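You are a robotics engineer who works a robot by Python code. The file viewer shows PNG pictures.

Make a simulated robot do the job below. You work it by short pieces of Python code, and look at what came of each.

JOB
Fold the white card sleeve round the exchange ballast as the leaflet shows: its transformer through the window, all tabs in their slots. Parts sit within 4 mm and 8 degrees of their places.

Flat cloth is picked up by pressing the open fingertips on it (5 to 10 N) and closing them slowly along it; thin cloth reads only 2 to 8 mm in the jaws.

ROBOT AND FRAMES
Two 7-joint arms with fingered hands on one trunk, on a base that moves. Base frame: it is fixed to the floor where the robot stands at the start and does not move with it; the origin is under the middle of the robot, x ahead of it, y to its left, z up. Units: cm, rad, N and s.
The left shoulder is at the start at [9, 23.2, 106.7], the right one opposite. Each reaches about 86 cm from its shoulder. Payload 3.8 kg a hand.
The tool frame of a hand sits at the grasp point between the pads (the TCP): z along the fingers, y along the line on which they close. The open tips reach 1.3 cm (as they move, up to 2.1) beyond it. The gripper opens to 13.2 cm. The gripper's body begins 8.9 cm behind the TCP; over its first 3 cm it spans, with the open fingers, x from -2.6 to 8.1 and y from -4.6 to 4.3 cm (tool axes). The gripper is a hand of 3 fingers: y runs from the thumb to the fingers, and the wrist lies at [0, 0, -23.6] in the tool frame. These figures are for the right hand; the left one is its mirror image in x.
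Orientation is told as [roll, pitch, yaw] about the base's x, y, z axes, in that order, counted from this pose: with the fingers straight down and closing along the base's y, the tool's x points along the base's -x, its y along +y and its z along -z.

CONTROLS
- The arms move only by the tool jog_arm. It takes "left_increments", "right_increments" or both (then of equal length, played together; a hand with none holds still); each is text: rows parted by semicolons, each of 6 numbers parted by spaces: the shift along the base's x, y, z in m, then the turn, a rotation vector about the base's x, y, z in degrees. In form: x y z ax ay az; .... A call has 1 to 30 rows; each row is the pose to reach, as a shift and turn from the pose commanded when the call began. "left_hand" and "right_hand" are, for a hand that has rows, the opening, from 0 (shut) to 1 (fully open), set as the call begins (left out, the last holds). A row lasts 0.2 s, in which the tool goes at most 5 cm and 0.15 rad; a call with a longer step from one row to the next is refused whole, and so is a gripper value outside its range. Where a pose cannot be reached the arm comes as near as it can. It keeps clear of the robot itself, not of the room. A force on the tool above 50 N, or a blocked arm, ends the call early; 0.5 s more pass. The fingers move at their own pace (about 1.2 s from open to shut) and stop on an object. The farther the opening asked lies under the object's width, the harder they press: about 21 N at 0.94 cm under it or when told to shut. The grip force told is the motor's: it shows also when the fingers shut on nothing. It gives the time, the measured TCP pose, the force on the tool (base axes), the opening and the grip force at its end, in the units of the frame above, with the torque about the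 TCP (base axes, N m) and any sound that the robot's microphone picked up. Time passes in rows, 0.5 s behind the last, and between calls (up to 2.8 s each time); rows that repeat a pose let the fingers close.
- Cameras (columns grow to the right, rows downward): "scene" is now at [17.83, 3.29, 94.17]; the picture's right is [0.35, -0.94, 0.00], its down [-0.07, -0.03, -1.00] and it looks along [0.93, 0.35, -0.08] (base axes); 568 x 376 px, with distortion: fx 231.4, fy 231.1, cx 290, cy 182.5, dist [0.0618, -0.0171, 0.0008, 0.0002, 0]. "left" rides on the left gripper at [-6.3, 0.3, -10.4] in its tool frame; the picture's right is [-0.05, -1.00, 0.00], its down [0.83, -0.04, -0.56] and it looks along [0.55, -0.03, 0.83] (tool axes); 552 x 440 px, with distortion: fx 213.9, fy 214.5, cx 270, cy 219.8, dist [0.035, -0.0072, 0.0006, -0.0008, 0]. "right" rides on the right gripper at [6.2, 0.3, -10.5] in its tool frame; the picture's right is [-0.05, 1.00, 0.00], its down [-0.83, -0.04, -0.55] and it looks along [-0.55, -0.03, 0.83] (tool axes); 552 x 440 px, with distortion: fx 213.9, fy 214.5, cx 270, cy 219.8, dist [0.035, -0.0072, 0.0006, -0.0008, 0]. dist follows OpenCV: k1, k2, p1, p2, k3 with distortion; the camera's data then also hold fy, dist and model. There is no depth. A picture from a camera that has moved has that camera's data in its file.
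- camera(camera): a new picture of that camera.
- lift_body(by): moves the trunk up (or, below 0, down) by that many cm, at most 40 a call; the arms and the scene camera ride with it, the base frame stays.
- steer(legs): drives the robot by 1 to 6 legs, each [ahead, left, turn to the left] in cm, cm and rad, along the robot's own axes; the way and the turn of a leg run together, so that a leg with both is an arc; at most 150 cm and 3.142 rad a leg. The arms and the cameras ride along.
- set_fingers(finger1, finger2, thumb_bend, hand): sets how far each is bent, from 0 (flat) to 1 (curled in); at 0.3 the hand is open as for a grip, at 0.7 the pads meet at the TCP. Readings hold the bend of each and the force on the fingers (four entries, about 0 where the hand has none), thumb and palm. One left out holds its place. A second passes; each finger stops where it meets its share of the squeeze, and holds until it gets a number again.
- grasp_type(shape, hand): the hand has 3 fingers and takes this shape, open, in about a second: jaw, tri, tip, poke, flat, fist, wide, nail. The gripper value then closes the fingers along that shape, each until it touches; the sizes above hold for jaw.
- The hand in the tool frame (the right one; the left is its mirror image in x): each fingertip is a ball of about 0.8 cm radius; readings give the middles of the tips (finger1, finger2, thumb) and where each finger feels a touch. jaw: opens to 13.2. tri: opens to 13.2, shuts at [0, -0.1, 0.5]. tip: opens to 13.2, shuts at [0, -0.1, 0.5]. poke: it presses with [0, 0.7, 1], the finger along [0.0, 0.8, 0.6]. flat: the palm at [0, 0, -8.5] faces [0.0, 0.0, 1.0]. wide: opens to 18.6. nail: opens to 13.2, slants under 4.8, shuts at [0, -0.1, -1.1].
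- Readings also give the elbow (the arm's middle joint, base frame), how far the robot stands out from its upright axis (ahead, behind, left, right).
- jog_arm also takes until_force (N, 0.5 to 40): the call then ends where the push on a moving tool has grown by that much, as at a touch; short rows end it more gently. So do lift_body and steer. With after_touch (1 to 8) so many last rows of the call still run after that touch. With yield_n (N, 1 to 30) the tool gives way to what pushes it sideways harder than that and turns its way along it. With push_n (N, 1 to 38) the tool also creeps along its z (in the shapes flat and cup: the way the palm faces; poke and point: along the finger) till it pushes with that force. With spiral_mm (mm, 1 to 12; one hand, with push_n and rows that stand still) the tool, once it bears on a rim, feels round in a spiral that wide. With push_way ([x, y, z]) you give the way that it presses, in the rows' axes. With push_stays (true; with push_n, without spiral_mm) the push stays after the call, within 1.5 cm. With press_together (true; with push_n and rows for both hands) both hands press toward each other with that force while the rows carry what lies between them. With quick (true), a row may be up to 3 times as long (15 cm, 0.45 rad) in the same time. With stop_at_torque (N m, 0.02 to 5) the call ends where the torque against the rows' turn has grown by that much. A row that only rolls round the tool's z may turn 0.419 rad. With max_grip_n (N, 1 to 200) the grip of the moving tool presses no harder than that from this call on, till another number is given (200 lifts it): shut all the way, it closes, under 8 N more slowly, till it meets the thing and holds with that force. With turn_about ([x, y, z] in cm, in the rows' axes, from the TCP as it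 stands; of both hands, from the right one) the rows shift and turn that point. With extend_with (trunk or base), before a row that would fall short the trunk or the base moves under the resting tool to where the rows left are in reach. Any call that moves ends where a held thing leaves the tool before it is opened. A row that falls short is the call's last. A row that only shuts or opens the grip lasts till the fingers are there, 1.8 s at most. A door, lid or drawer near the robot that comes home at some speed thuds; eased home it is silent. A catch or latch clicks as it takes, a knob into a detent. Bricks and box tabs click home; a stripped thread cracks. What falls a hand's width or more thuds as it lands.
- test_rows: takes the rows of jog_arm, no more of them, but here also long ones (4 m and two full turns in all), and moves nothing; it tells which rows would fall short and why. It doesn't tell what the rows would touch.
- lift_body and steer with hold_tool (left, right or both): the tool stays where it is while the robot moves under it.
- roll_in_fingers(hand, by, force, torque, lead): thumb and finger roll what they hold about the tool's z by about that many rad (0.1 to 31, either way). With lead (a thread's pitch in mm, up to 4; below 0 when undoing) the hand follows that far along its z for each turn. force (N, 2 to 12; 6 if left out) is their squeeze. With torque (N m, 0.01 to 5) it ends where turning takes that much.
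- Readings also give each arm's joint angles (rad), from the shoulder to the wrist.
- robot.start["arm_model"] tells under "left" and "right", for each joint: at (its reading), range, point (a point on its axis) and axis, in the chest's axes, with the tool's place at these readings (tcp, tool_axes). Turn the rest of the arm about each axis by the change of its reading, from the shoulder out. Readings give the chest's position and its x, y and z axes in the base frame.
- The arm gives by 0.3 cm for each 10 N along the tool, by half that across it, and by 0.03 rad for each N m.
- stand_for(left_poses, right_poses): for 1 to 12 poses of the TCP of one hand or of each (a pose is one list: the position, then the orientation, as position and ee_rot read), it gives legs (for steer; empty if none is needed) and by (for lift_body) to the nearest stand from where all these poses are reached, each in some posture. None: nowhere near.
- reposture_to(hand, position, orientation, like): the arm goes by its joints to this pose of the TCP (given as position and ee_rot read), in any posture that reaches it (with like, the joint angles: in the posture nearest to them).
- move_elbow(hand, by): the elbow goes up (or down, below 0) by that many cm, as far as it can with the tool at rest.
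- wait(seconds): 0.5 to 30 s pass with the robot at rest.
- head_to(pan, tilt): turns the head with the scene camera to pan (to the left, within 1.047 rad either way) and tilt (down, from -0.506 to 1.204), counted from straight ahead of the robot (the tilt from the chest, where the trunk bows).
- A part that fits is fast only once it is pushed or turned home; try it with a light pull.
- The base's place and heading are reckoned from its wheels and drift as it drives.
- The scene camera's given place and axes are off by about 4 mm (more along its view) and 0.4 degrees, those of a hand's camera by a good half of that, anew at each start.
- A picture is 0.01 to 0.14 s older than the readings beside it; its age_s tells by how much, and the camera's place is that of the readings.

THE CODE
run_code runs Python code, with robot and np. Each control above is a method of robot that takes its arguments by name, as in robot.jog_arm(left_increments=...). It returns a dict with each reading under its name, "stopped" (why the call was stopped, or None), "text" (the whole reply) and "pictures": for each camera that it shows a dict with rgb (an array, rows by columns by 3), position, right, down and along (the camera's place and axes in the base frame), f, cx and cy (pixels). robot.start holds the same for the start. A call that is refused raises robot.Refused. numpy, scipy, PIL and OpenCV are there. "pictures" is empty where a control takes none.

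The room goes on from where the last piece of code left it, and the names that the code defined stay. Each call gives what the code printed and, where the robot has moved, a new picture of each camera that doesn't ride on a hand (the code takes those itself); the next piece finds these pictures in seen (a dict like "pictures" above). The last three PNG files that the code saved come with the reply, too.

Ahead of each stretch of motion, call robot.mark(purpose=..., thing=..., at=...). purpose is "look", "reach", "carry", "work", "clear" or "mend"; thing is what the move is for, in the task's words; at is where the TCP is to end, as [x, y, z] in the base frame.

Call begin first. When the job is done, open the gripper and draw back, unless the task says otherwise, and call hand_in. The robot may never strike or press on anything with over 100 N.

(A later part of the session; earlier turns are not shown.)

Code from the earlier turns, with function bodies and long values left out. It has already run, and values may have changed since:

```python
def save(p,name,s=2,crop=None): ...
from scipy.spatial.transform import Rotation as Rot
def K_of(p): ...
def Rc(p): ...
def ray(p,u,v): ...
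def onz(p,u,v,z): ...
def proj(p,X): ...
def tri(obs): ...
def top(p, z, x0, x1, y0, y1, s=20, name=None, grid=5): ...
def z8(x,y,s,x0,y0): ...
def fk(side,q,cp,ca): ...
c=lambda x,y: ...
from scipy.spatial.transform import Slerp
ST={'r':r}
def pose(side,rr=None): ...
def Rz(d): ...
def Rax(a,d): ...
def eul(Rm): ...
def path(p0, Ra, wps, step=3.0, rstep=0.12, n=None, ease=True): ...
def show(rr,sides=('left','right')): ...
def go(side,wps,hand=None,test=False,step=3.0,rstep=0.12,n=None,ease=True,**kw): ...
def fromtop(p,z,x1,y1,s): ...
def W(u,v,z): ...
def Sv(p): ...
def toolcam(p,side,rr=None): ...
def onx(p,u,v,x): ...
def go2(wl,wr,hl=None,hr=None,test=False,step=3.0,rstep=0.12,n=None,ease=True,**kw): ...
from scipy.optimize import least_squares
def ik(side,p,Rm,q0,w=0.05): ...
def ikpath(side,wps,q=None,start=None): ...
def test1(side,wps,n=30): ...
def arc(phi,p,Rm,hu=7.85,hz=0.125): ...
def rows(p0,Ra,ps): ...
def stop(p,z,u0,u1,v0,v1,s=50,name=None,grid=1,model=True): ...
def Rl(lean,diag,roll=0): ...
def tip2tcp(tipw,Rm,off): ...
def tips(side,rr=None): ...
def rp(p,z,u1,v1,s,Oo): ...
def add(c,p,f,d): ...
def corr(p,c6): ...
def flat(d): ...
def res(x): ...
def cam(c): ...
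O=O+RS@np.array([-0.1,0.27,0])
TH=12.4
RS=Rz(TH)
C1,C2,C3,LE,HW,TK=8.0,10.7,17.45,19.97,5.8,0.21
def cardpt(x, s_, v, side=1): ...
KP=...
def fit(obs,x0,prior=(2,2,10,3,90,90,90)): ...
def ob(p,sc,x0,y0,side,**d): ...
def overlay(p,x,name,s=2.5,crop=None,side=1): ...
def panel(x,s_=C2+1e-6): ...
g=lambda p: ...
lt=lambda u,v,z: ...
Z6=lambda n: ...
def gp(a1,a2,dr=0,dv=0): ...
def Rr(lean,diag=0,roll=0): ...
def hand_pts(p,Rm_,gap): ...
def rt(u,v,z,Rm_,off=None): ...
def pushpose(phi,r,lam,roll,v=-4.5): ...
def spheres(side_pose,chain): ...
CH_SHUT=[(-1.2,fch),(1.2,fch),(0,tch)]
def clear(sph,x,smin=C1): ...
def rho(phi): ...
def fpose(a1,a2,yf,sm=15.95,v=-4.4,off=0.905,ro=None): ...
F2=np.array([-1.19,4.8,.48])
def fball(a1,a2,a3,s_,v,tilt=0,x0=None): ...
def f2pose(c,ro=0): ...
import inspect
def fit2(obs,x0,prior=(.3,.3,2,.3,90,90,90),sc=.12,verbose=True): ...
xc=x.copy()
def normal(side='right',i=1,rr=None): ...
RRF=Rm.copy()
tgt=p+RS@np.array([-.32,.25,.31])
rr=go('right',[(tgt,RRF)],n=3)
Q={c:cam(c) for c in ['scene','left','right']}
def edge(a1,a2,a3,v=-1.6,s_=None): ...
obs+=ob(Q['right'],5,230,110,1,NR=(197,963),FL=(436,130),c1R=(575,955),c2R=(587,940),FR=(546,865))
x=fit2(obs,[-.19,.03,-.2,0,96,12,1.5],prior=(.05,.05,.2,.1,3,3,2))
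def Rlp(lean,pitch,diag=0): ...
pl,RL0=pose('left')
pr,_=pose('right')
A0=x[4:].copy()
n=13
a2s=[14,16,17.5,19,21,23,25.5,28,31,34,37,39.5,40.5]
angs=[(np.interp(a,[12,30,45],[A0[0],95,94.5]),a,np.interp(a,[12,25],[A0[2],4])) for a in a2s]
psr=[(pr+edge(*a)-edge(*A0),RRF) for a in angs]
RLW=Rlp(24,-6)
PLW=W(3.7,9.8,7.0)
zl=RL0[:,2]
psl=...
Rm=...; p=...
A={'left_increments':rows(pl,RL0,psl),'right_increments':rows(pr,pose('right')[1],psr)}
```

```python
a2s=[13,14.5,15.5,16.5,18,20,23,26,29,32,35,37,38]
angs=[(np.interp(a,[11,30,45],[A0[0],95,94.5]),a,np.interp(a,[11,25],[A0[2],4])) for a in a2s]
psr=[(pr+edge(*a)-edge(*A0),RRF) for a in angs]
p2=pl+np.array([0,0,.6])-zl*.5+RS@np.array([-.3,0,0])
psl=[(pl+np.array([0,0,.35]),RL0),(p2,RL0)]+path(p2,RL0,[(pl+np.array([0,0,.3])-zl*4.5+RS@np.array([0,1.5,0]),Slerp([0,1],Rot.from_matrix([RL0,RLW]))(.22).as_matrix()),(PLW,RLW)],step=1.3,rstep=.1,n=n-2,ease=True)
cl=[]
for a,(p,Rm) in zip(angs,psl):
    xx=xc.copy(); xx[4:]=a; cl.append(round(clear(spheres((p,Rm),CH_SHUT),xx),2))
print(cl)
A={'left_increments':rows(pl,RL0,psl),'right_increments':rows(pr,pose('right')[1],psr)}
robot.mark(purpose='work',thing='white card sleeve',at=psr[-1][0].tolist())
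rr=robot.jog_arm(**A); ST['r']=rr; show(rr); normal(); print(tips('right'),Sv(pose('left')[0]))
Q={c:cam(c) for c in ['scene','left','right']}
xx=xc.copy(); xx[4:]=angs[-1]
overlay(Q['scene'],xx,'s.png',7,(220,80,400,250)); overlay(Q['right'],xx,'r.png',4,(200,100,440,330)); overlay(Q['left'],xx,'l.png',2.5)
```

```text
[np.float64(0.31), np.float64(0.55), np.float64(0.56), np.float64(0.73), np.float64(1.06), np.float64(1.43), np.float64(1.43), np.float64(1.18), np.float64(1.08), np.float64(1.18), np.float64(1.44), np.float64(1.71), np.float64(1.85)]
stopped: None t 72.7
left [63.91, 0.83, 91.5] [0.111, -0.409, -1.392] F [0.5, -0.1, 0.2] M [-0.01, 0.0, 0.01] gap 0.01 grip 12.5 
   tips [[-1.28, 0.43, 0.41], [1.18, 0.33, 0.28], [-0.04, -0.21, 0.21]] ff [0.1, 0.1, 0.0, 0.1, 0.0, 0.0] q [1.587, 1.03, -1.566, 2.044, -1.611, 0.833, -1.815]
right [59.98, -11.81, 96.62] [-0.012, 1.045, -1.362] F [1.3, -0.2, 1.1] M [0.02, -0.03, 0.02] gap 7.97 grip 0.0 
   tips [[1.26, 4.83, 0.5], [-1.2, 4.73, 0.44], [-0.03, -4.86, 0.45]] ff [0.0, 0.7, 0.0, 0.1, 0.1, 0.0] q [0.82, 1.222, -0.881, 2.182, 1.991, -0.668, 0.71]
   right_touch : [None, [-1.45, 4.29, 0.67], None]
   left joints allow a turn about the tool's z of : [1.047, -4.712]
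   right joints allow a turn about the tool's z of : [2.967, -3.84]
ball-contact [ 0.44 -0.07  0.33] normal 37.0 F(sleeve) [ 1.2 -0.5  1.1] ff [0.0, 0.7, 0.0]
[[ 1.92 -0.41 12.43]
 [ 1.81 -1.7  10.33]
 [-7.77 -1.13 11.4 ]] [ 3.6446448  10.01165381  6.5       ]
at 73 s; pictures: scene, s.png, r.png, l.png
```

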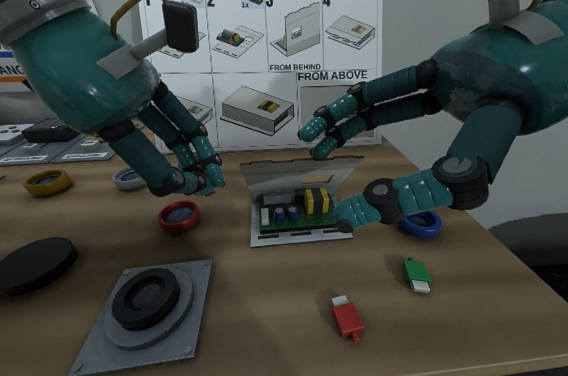

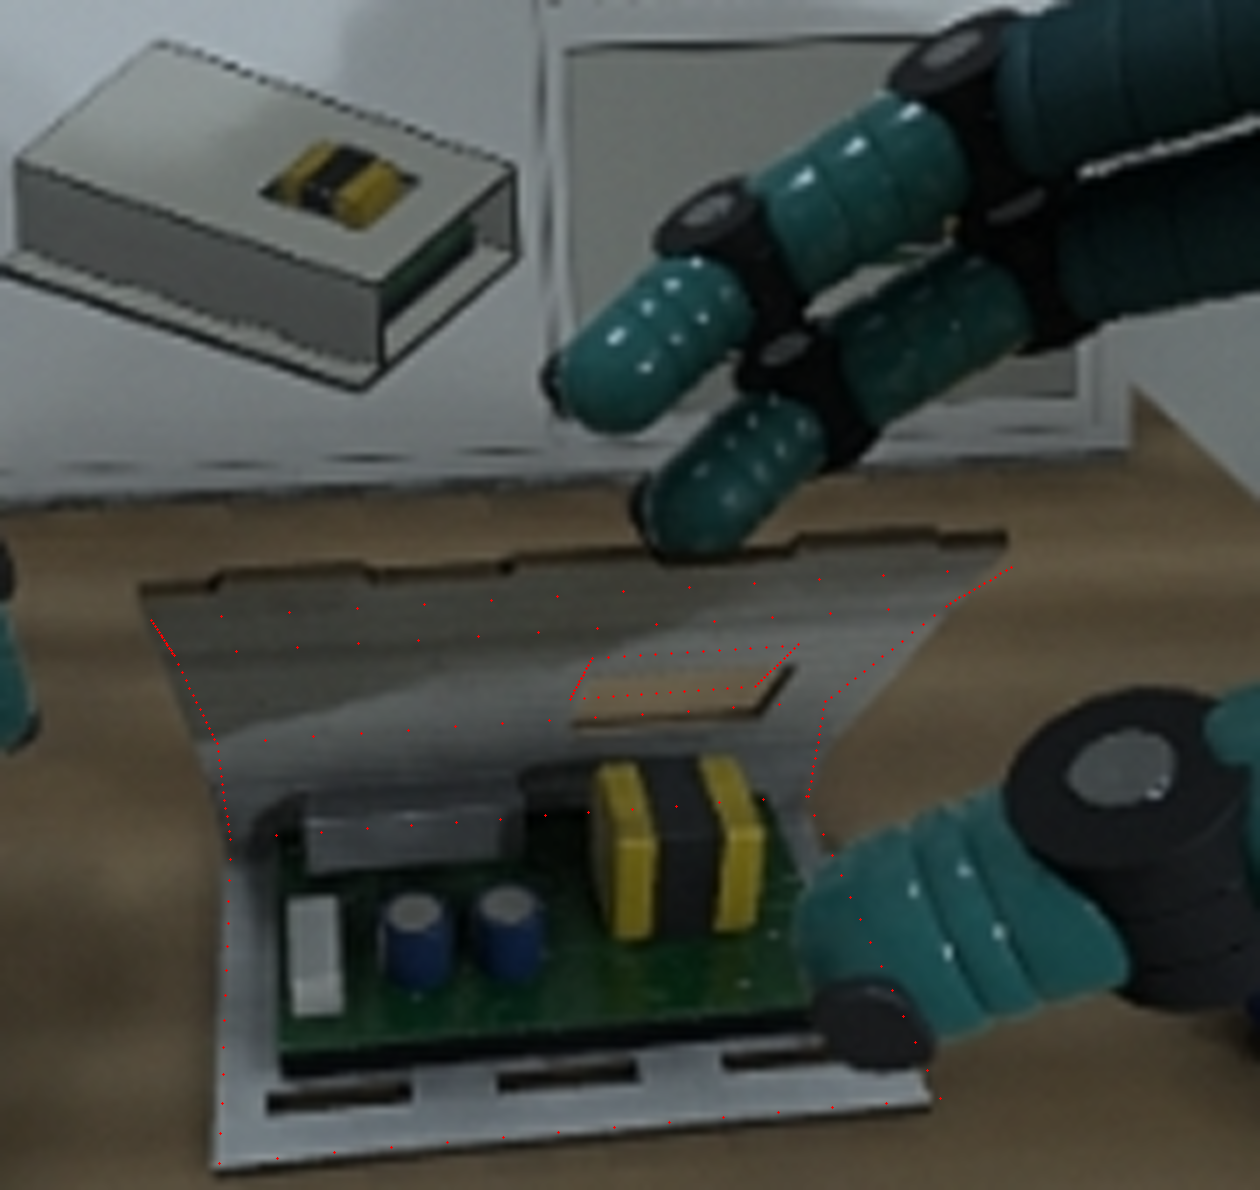

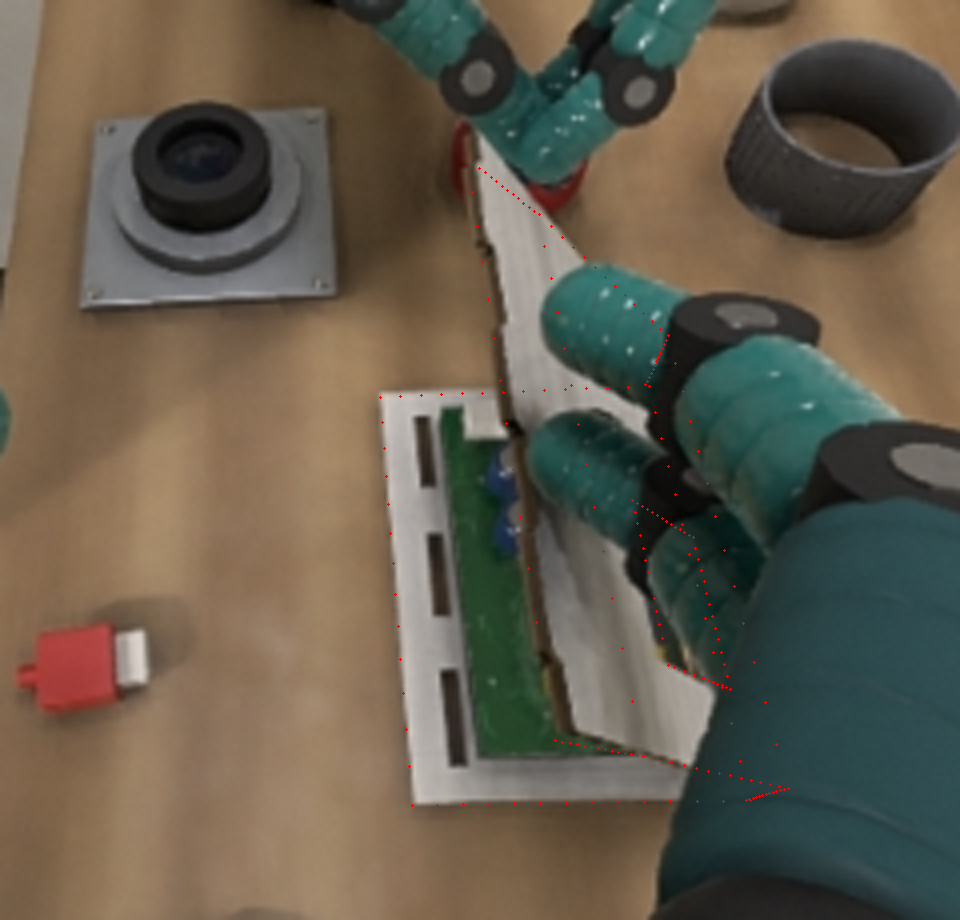

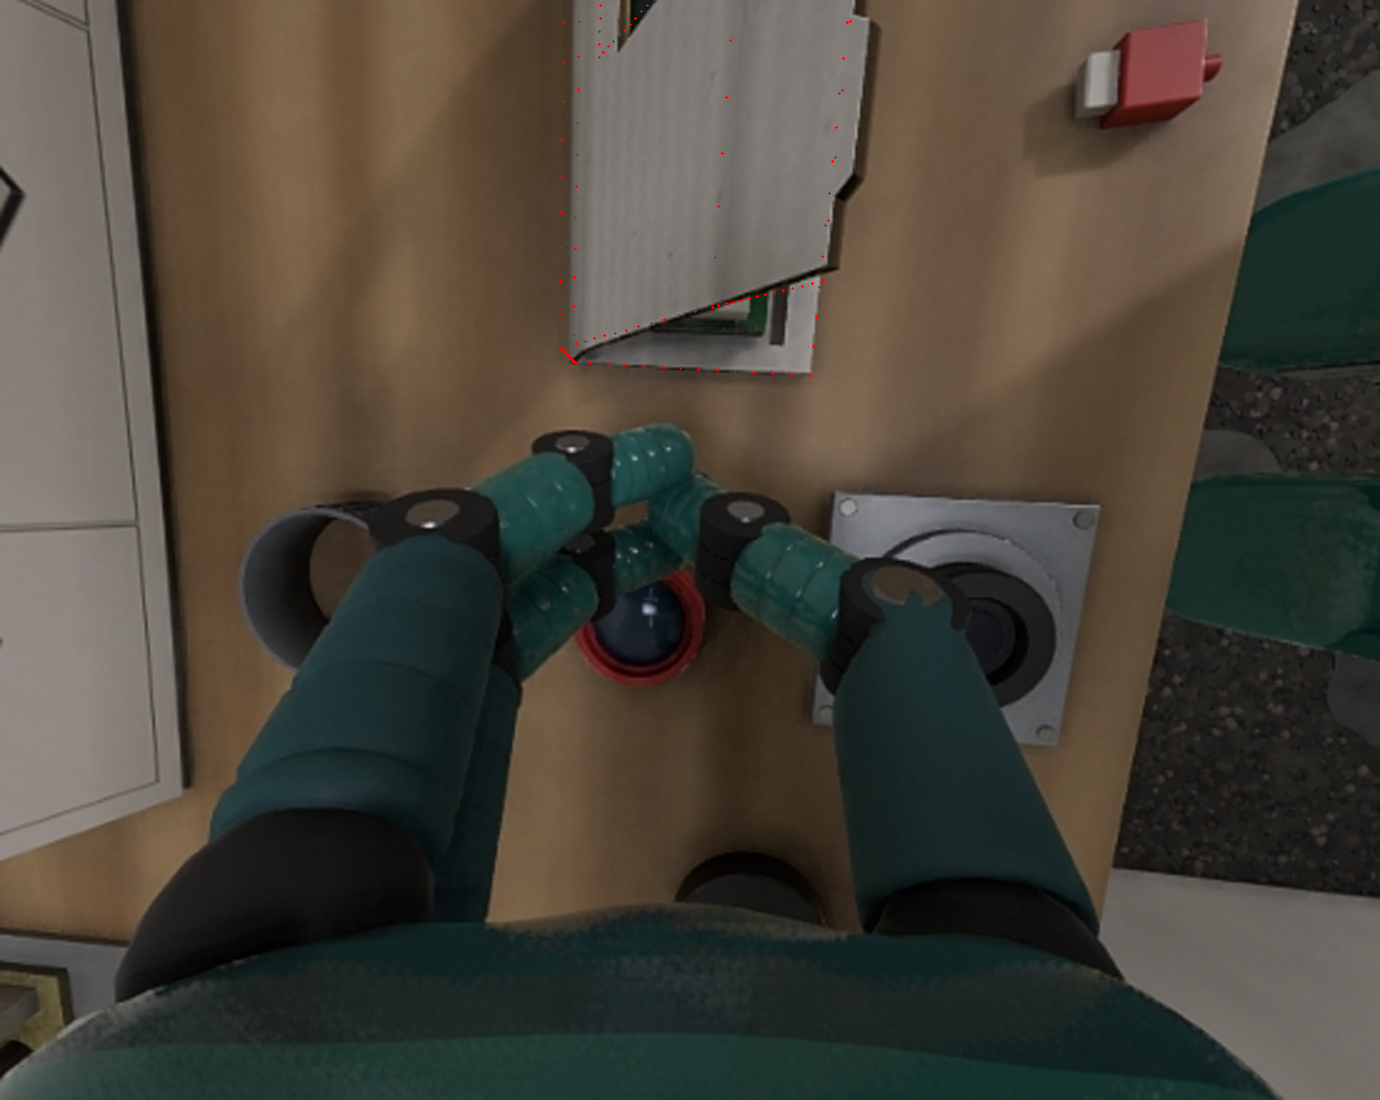

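```python
save(Q['left'],'l.png',7,(210,0,370,165))
save(Q['right'],'r.png',8,(280,120,400,315))
save(Q['scene'],'s.png',10,(235,145,375,255))
```

```text
at 73 s; pictures: l.png, r.png, s.png
```

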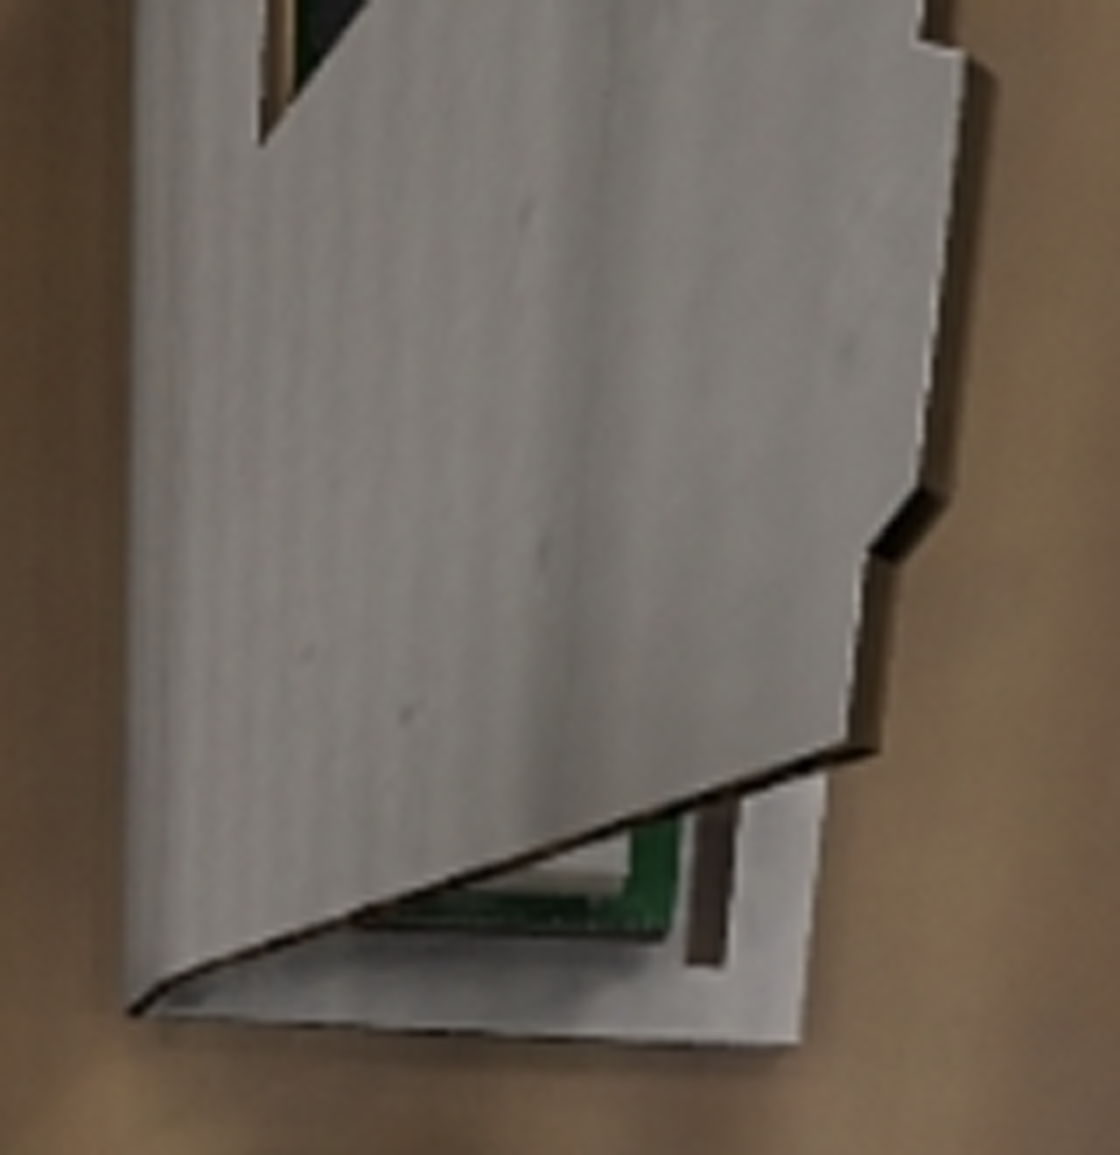

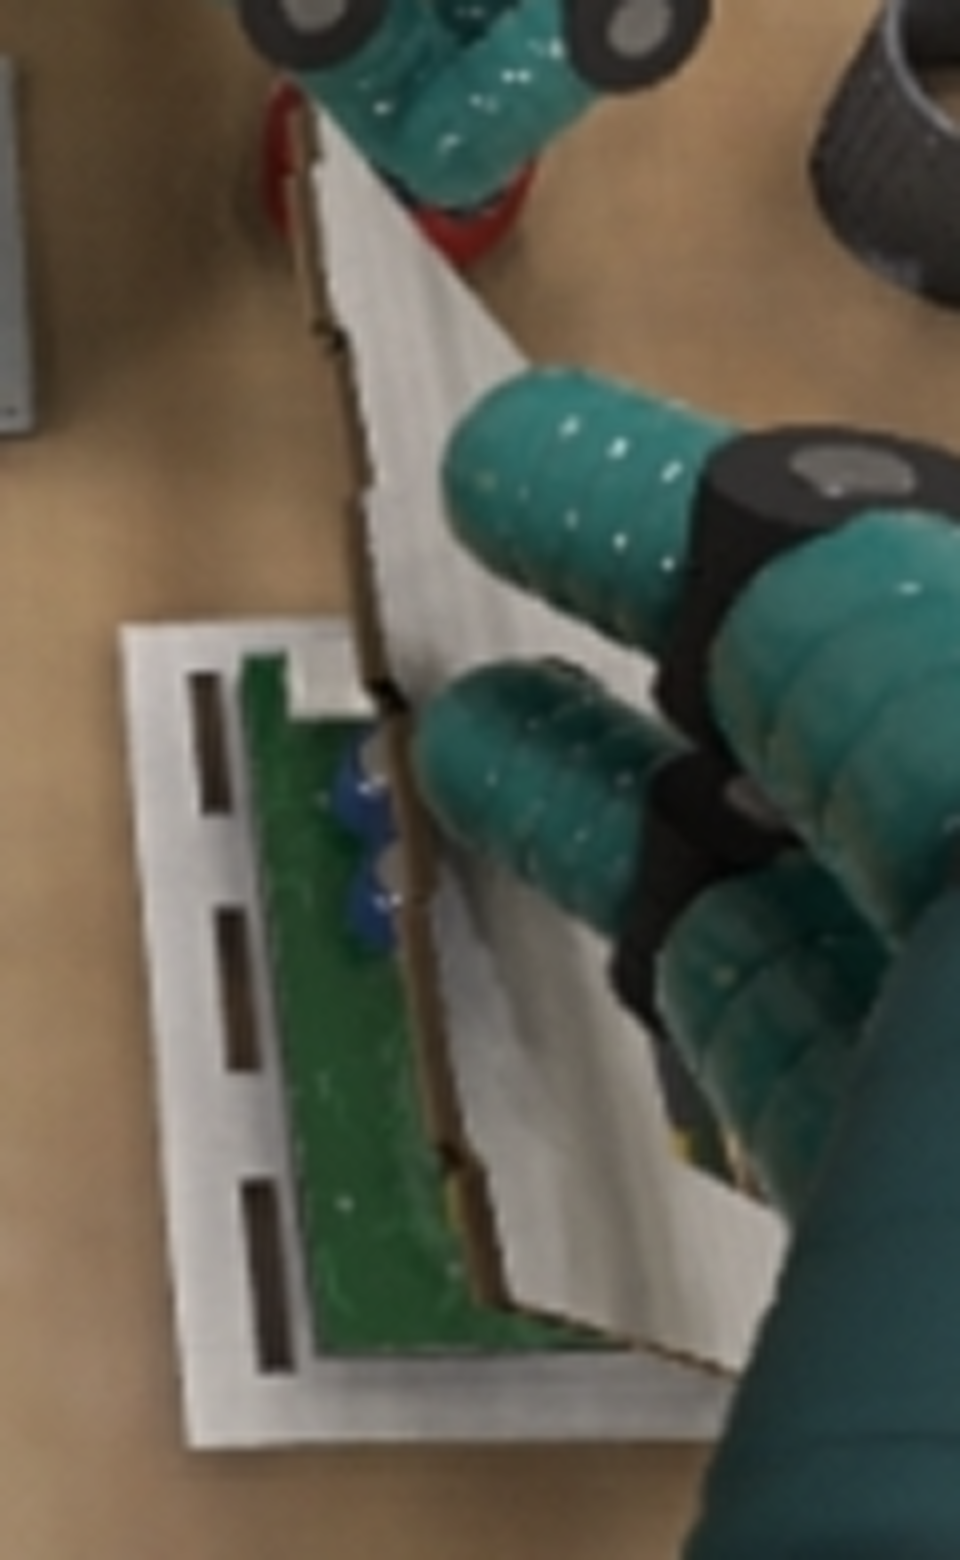

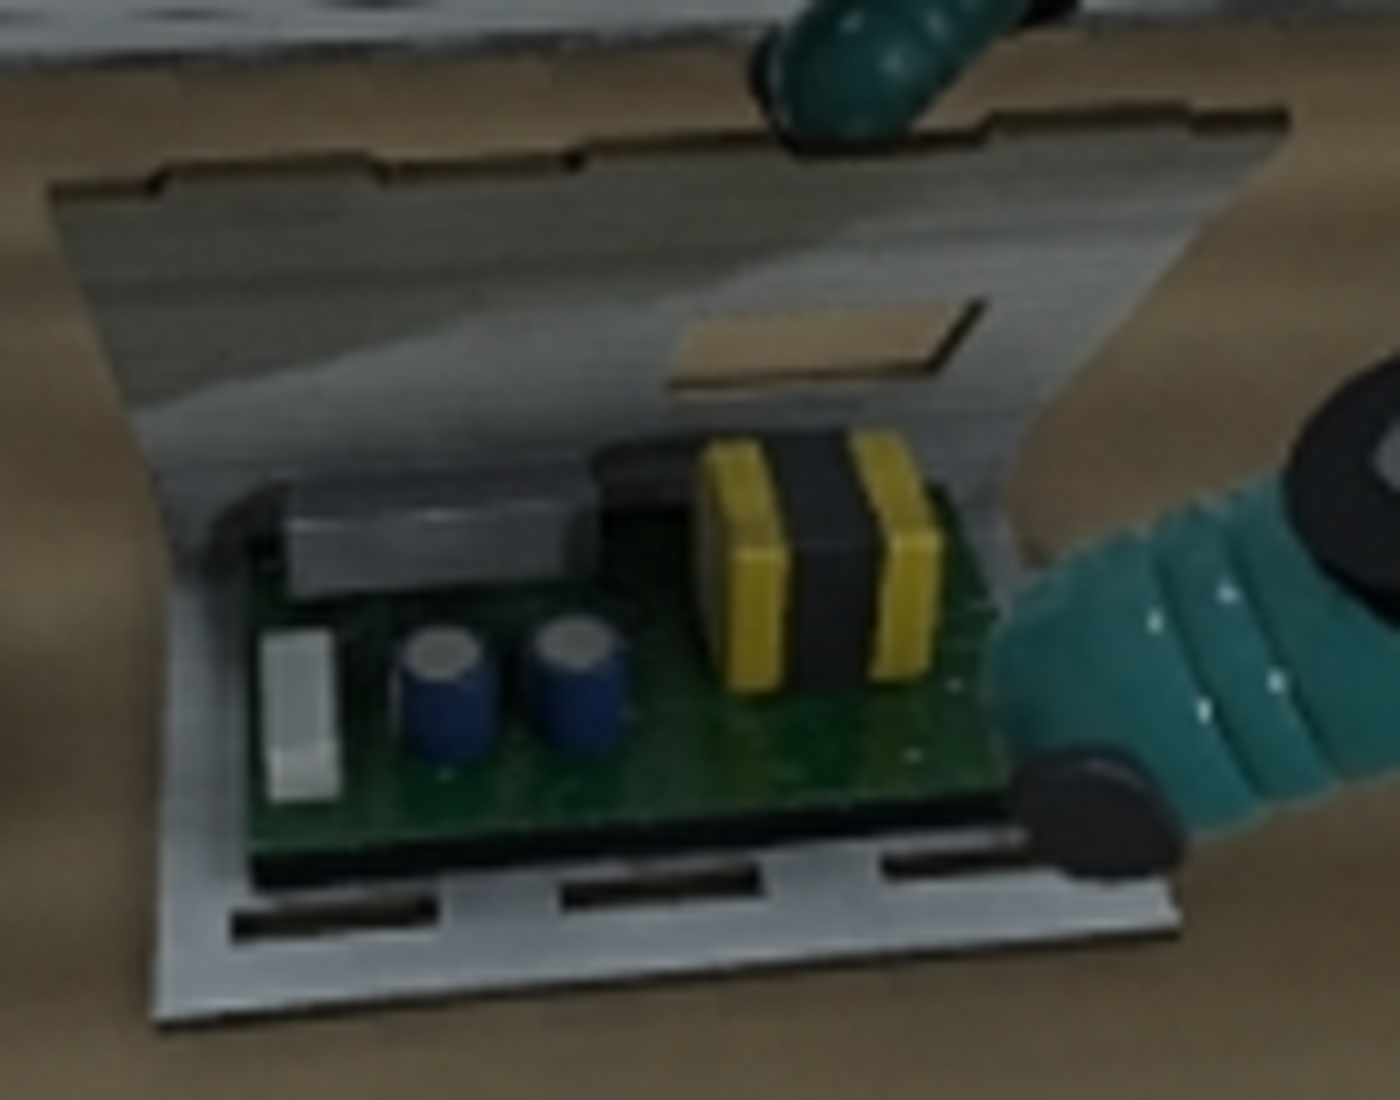

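```python
obs=ob(Q['scene'],10,235,145,1,NL=(153,1017),NR=(1180,920),FL=(53,203),FR=(1288,132),wNL=(663,397),wNR=(938,380),wFL=(700,318),wFR=(987,300),c2L=(155,468),c2R=(1022,435),c1R=(1000,510))
obs+=ob(Q['left'],7,210,0,1,NL=(802,1040),FL=(877,750),c1L=(142,1010),c2L=(178,983))+ob(Q['left'],7,210,0,-1,FL=(845,735),wNL=(260,150))
obs+=ob(Q['right'],8,280,120,1,NL=(120,627),NR=(190,1445),FR=(478,1302),FL=(298,100))+ob(Q['right'],8,280,120,-1,FR=(512,1302),FL=(317,104))
x=fit2(obs,[-.19,.03,-.2,0,110,15,1.5],prior=(.3,.3,2,3,30,30,10))
def loc(p,uv,z,x_): 
    w=onz(p,uv,O[2]+z); return (Rz(-x_[2])@(Sv(w)-np.array([x_[0],x_[1],0]))).round(2)
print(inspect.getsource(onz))
for nm,p,sc,x0,y0,pts in [('left',Q['left'],7,210,0,dict(NL=((802,1040),.25),slotB=((688,963),.25),slotF=((725,965),.25),boardFLbot=((665,940),.25),boardFLtop=((672,925),.81))),
   ('right',Q['right'],8,280,120,dict(NL=((120,627),.25),NR=((190,1445),.25),s1F=((190,675),.25),s1B=((220,675),.25),s3F=((258,1370),.25),s3B=((294,1370),.25),bFL=((241,657),.81),bFR=((316,1352),.81))),
   ('scene',Q['scene'],10,235,145,dict(NL=((153,1017),.25),NR=((1180,920),.25),s1F=((232,942),.25),s1B=((235,912),.25),bFLbot=((255,890),.25),bFLtop=((250,852),.81),bFRbot=((1010,822),.25)))]:
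    print(nm,{k:loc(p,z8(*v,sc,x0,y0),z,x)[:2].tolist() for k,(v,z) in pts.items()})
print(Sv(fball(*x[4:],LE,-1.7,0,x)),tips('right')[1])
```

```text
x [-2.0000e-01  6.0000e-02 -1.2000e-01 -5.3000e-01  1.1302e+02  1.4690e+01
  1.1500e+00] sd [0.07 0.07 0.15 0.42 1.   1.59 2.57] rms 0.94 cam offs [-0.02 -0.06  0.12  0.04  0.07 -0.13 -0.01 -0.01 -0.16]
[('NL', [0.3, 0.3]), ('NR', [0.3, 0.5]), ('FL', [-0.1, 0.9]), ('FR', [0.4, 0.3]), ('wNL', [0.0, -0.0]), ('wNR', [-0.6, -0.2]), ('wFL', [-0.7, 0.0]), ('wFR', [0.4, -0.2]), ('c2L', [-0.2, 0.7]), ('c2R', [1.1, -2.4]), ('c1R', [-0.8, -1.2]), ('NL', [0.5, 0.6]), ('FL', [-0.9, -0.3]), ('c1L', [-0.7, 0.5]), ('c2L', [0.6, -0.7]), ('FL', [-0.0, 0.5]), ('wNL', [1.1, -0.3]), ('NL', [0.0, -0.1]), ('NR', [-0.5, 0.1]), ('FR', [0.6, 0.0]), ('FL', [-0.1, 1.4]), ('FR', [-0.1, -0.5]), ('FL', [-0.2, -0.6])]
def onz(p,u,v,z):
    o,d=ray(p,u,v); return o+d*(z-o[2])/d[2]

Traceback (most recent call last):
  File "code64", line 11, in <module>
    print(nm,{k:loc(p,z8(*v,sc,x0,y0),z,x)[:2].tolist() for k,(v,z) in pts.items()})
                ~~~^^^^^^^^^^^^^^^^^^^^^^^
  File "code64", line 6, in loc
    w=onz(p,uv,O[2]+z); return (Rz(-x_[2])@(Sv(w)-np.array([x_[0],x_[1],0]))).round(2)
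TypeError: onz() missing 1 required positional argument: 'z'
at 73 s; pictures: none, as the robot has not moved
```

```python
def loc(p,uv,z,x_): 
    w=onz(p,uv[0],uv[1],O[2]+z); return (Rz(-x_[2])@(Sv(w)-np.array([x_[0],x_[1],0]))).round(2)
for nm,p,sc,x0,y0,pts in [('left',Q['left'],7,210,0,dict(NL=((802,1040),.25),slotB=((688,963),.25),slotF=((725,965),.25),boardFLbot=((665,940),.25),boardFLtop=((672,925),.81))),
   ('right',Q['right'],8,280,120,dict(NL=((120,627),.25),NR=((190,1445),.25),s1F=((190,675),.25),s1B=((220,675),.25),s3F=((258,1370),.25),s3B=((294,1370),.25),bFL=((241,657),.81),bFR=((316,1352),.81))),
   ('scene',Q['scene'],10,235,145,dict(NL=((153,1017),.25),NR=((1180,920),.25),s1F=((232,942),.25),s1B=((235,912),.25),bFLbot=((255,890),.25),bFLtop=((250,852),.81),bFRbot=((1010,822),.25)))]:
    print(nm,{k:loc(p,z8(*v,sc,x0,y0),z,x)[:2].tolist() for k,(v,z) in pts.items()})
print(Sv(fball(*x[4:],LE,-1.7,0,x)),tips('right')[1])
```

```text
left {'NL': [-0.01, 5.67], 'slotB': [1.4, 4.87], 'slotF': [0.97, 4.88], 'boardFLbot': [1.69, 4.63], 'boardFLtop': [1.65, 4.59]}
right {'NL': [0.02, 5.87], 'NR': [0.07, -5.77], 's1F': [1.0, 4.98], 's1B': [1.45, 4.96], 's3F': [0.98, -4.92], 's3B': [1.42, -4.93], 'bFL': [1.69, 4.92], 'bFR': [1.62, -4.81]}
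scene {'NL': [-0.06, 5.88], 'NR': [-0.03, -5.66], 's1F': [0.89, 5.03], 's1B': [1.32, 5.0], 'bFLbot': [1.63, 4.77], 'bFLtop': [1.69, 4.78], 'bFRbot': [1.65, -4.17]}
[ 1.73710494 -1.64870635 10.45977453] [ 1.81 -1.7  10.33]
at 73 s; pictures: none, as the robot has not moved
```

```python
xc=x.copy(); xc[3]=0
def hsph(side,p,Rm,g):
    m=1 if side=='right' else -1
    I=lambda a,b,c: np.interp(g,[0,8,13.2],[a,b,c])
    ch=[(xx,[((g/2+.8,.5),.82),((I(1.75,5.5,7.8),-1.9),1.05),((I(3.02,5.5,6.9),-5.2),1.25),((3.3,-9),1.2)]) for xx in(-1.2,1.2)]
    ch+=[(0,[((-g/2-.88,.45),.9),((-I(1.5,5.0,7.4),-1.9),1.1),((-I(3.54,5.7,7.2),-5.1),1.35),((-3,-9),1.3)])]
    s=spheres((p,Rm),ch)
    s+=[(p+Rm@np.array(c),r) for c,r in [((0,0,-13.5),4.6),((0,1.5,-11.5),3),((0,-1.5,-11.5),3),((0,0,-19),4.2),((0,0,-24),4.5),((m*7,1,-11.5),1.9),((m*7,-1,-11.5),1.9),((m*4.5,0,-13),1.8),((-m*3,1,-11),2),((-m*3,-1,-11),2)]]
    return s
def sdist(A_,B_):
    a=np.array([c for c,r in A_]);b=np.array([c for c,r in B_]);ra=np.array([r for c,r in A_]);rb=np.array([r for c,r in B_])
    D=np.linalg.norm(a[:,None]-b[None],axis=2)-ra[:,None]-rb[None]; i=np.unravel_index(D.argmin(),D.shape); return round(float(D.min()),2),tuple(int(k) for k in i)
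def xa(a1,a2,a3): xx=xc.copy(); xx[3:]=0,a1,a2,a3; return xx
def dirv(deg): return RS@Rz(xc[2])@np.array([np.cos(np.radians(deg)),0,np.sin(np.radians(deg))])
VT=1.9; RT=.88
def thumbc(a,beta): return cardpt(xa(*a),LE,VT,-1)+RT*dirv(sum(a)-beta)
def fingc(a1,z=1.08):
    o=cardpt(xa(a1,0,0),C1+1e-4,VT,-1)+.8*dirv(a1-90); return o+dirv(a1)*(O[2]+z-o[2])/np.sin(np.radians(a1))
for a in [(113,15,1),(110,24,4),(107,33,5),(105,42,5),(103,52,6),(101,62,6),(99,72,7),(97,83,7)]:
    t=thumbc(a,20); f=fingc(a[0]); d=Sv(t)-Sv(f)
    print(a,Sv(t).round(2),Sv(f).round(2),'chord',np.linalg.norm(d).round(2),'pitch',np.degrees(np.arctan2(d[2],-d[0])).round(1))
G0=10.9; RL1=Rlp(0,34,xc[2]); TB=lambda g: np.array([0,-g/2-.88,.45])
a0=tuple(xc[4:]); pre=thumbc(a0,10)+dirv(sum(a0))*.65-RL1@TB(G0)
pl,RL0=pose('left'); pr,_=pose('right')
mid=pre+RS@np.array([-.2,6.2,.3])
psl=path(pl,RL0,[(mid,Slerp([0,1],Rot.from_matrix([RL0,RL1]))(.9).as_matrix()),(pre+RS@np.array([-.1,3,.15]),RL1),(pre,RL1)],step=1.6,rstep=.11)
SR=hsph('right',pr,RRF,8)
for i,(p,Rm) in enumerate(psl):
    g=G0; S=hsph('left',p,Rm,g); print(Sv(p).round(1),'card',round(clear(S,xc),2),'hand',sdist(S,SR),'low',round(min(c[2]-r for c,r in S)-O[2],1))
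print(robot.test_rows(left_increments=rows(pl,RL0,psl))['text'])
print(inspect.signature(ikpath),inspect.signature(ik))
```

```text
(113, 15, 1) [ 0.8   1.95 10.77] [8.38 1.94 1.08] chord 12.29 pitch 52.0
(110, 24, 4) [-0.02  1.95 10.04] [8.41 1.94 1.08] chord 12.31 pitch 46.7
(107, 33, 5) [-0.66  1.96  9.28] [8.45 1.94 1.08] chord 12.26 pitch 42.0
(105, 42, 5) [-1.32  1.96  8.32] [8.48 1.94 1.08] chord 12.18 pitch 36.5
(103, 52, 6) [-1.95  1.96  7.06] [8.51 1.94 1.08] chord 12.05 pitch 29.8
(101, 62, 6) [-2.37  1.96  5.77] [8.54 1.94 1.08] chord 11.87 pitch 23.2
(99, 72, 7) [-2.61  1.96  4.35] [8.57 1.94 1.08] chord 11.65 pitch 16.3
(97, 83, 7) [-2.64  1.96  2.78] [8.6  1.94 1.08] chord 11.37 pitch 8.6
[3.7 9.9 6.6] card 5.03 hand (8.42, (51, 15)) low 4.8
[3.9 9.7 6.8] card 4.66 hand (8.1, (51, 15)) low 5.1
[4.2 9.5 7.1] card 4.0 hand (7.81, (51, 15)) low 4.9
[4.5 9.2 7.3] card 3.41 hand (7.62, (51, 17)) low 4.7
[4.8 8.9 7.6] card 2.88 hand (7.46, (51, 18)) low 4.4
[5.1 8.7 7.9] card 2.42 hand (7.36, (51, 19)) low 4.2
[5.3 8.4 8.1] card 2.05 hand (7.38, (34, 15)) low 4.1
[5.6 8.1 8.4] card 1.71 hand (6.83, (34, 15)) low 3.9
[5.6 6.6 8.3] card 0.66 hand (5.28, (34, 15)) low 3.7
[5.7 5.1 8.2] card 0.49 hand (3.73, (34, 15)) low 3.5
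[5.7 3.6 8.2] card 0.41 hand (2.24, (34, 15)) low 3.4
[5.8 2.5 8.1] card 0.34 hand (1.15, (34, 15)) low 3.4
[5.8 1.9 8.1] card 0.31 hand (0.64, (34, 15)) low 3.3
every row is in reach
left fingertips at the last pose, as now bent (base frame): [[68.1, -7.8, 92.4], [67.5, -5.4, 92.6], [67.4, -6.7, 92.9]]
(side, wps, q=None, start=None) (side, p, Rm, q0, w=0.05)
at 73 s; pictures: scene
```

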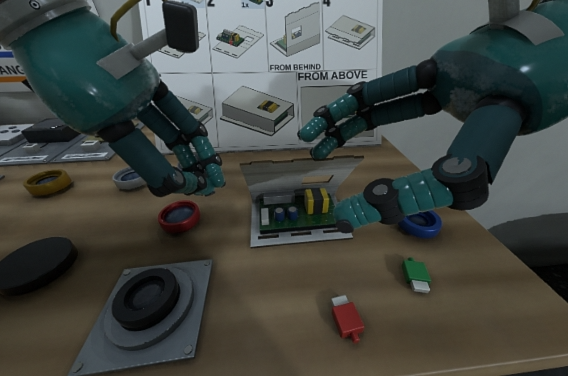

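```python
G0=10.5; RL1=Rlp(0,36,xc[2])
pre=thumbc(a0,6)+dirv(sum(a0))*.7-RL1@TB(G0)
mid=pre+RS@np.array([-.2,6.2,.3])
psl=path(pl,RL0,[(mid,Slerp([0,1],Rot.from_matrix([RL0,RL1]))(.9).as_matrix()),(pre+RS@np.array([-.15,3,.2]),RL1),(pre,RL1)],step=1.6,rstep=.11)
later=[]
for a,pt,g in [((105,42,5),36,10.5),((101,62,6),23,10.2),((97,83,7),9,9.7)]:
    Rm=Rlp(0,pt,xc[2]); later.append((thumbc(a,25)-Rm@TB(g),Rm))
later.append((W(4.3,1.95,1.7),Rlp(0,0,xc[2])))
t=robot.test_rows(left_increments=rows(pl,RL0,psl+later))['text']; print(t)
print([round(clear(hsph('left',p,Rm,G0),xc),2) for p,Rm in psl], sdist(hsph('left',*psl[-1],G0),SR))
if t.startswith('every row'):
    robot.mark(purpose='reach',thing='white card sleeve',at=pre.tolist())
    rr=robot.jog_arm(left_increments=rows(pl,RL0,psl),left_hand=G0/13.33); ST['r']=rr; show(rr); print(tips('left'),tips('right'),Sv(pre+RL1@TB(G0)))
    Q={c:cam(c) for c in ['scene','left','right']}
    overlay(Q['scene'],xc,'s.png',7,(220,80,400,250)); overlay(Q['right'],xc,'r.png',4,(200,100,440,330)); overlay(Q['left'],xc,'l.png',2.5,side=-1)
```

```text
every row is in reach
left fingertips at the last pose, as now bent (base frame): [[66.9, -8.0, 86.2], [66.3, -5.7, 86.3], [66.1, -7.0, 86.4]]
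[np.float64(4.86), np.float64(4.59), np.float64(3.97), np.float64(3.41), np.float64(2.9), np.float64(2.46), np.float64(2.1), np.float64(1.83), np.float64(0.79), np.float64(0.61), np.float64(0.5), np.float64(0.4), np.float64(0.36)] (0.64, (34, 15))
stopped: None t 75.6
left [67.48, -6.83, 93.03] [-0.629, -0.007, -1.358] F [-0.5, -0.2, 0.2] M [0.03, 0.01, -0.01] gap 10.24 grip 0.1 
   tips [[-1.2, 5.97, 0.51], [1.22, 5.93, 0.55], [0.11, -6.25, 0.4]] ff [0.1, 0.0, 0.0, 0.1, 0.0, 0.1] q [1.689, 0.202, -1.538, 0.693, -0.942, 1.805, -2.332]
right [60.0, -11.83, 96.6] [-0.015, 1.043, -1.363] F [0.0, 0.1, 0.0] M [0.04, -0.05, -0.01] gap 7.98 grip 0.0 
   tips [[1.26, 4.83, 0.5], [-1.18, 4.7, 0.53], [-0.03, -4.86, 0.45]] ff [0.0, 0.6, 0.1, 0.0, 0.0, 0.1] q [0.82, 1.222, -0.881, 2.182, 1.991, -0.668, 0.71]
   right_touch : [None, [-1.52, 4.21, 0.77], None]
   left joints allow a turn about the tool's z of : [0.698, -5.585]
[[10.01  0.52  4.11]
 [ 9.96  2.94  4.09]
 [ 0.2   1.92 11.38]] [[ 1.94 -0.43 12.4 ]
 [ 1.8  -1.63 10.28]
 [-7.76 -1.16 11.38]] [ 0.20476735  1.9544153  11.24203456]
at 76 s; pictures: scene, s.png, r.png, l.png
```

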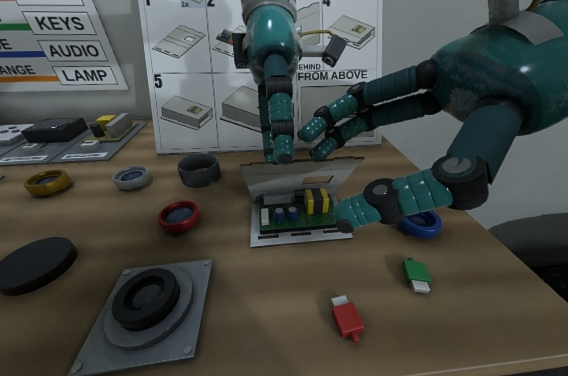

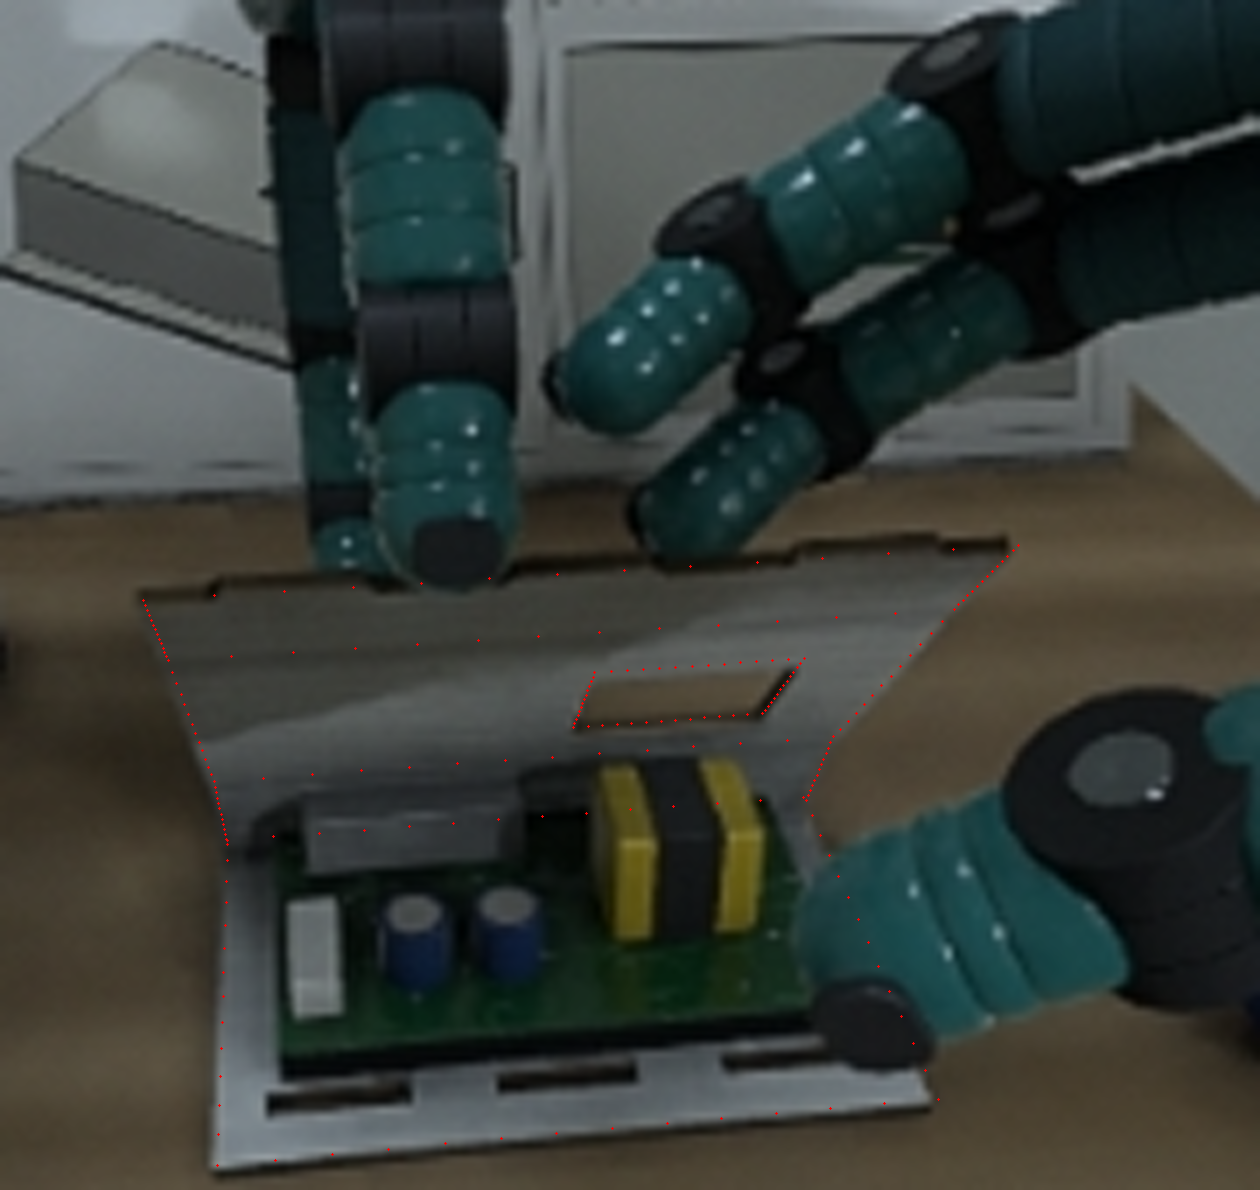

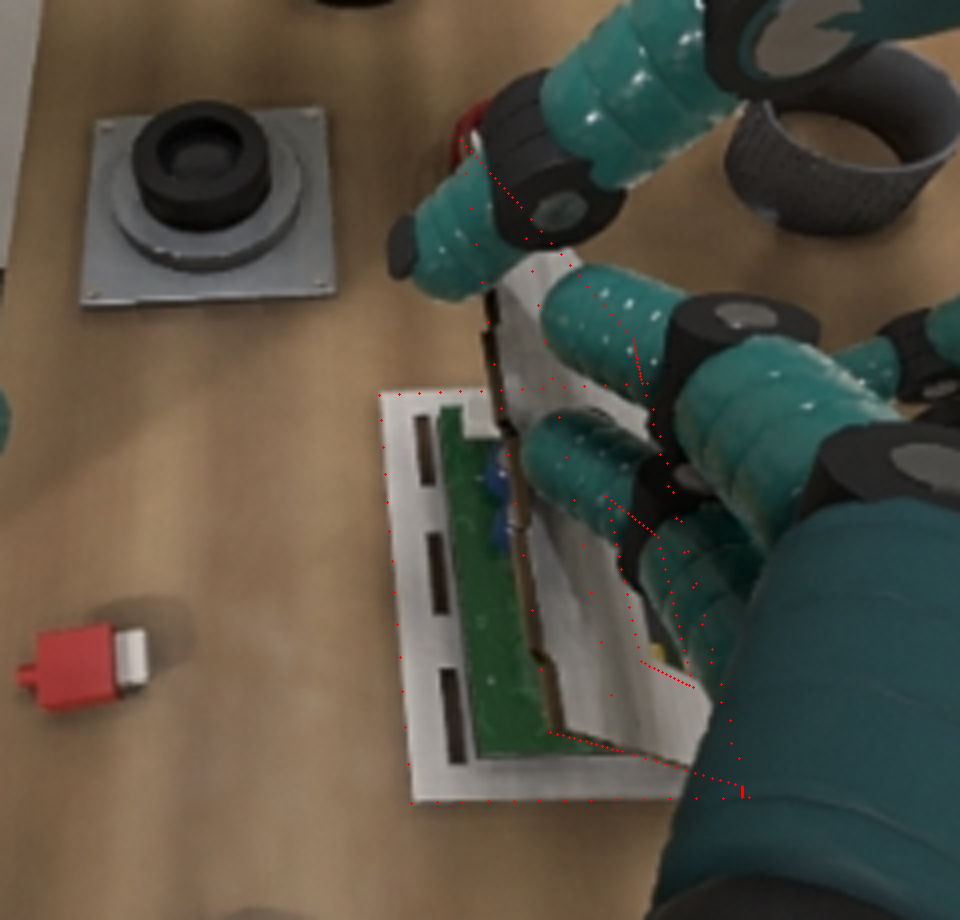

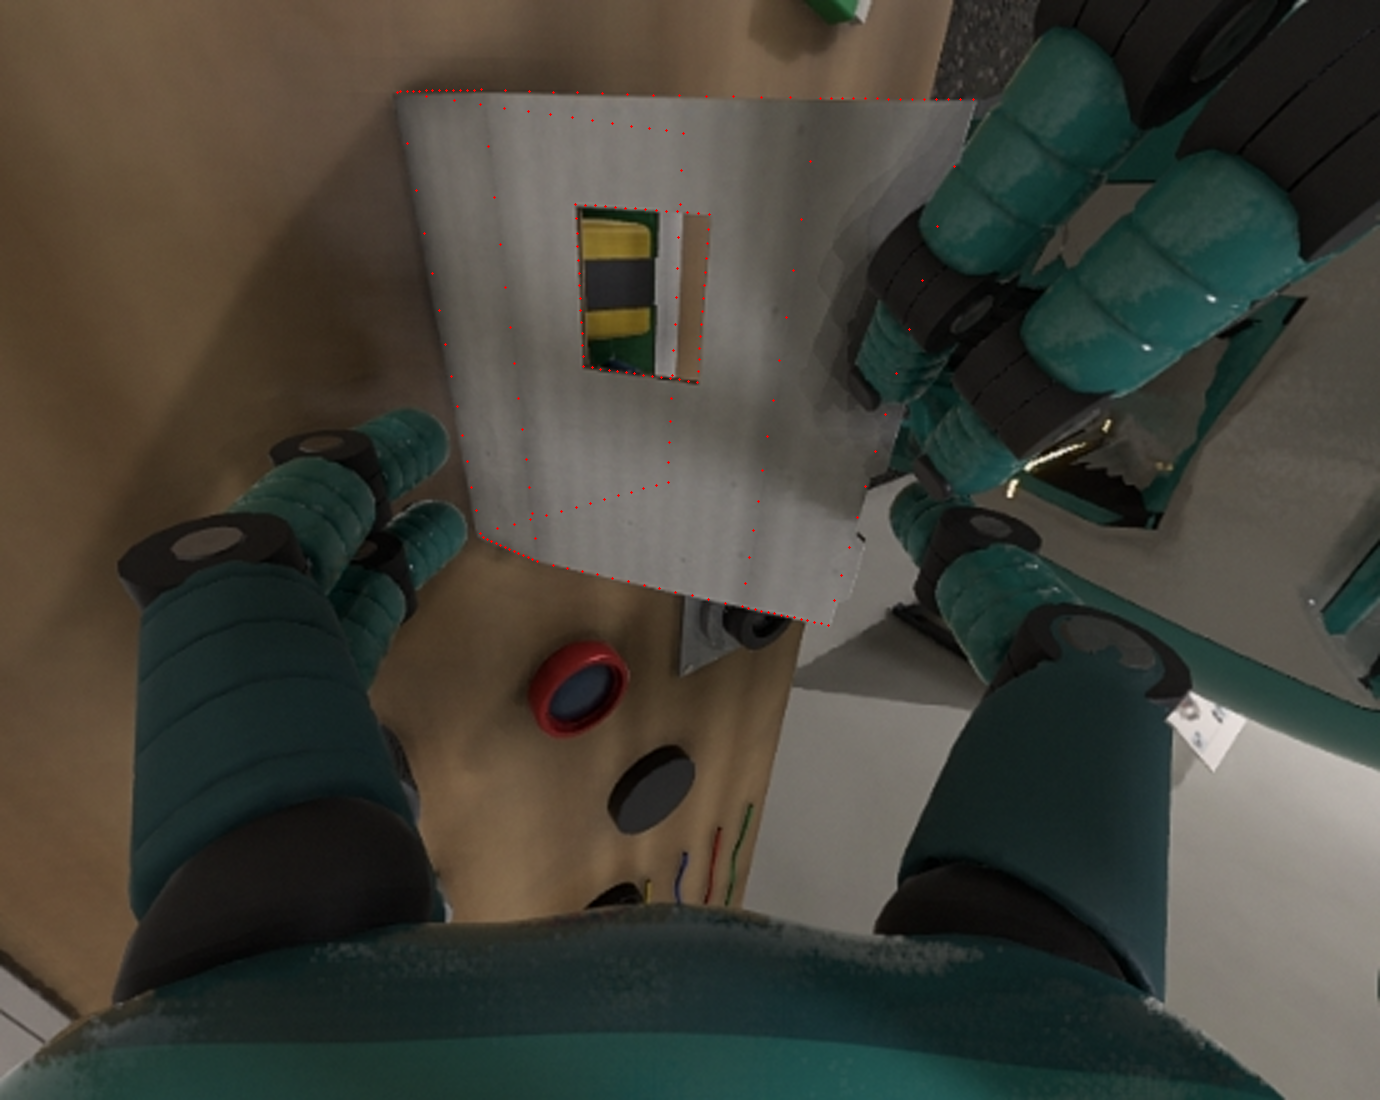

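```python
save(Q['left'],'l.png',5,(150,25,400,260))
save(Q['left'],'l2.png',12,(320,140,410,260))
save(Q['right'],'r.png',8,(280,120,400,315))
```

```text
at 76 s; pictures: l.png, l2.png, r.png
```

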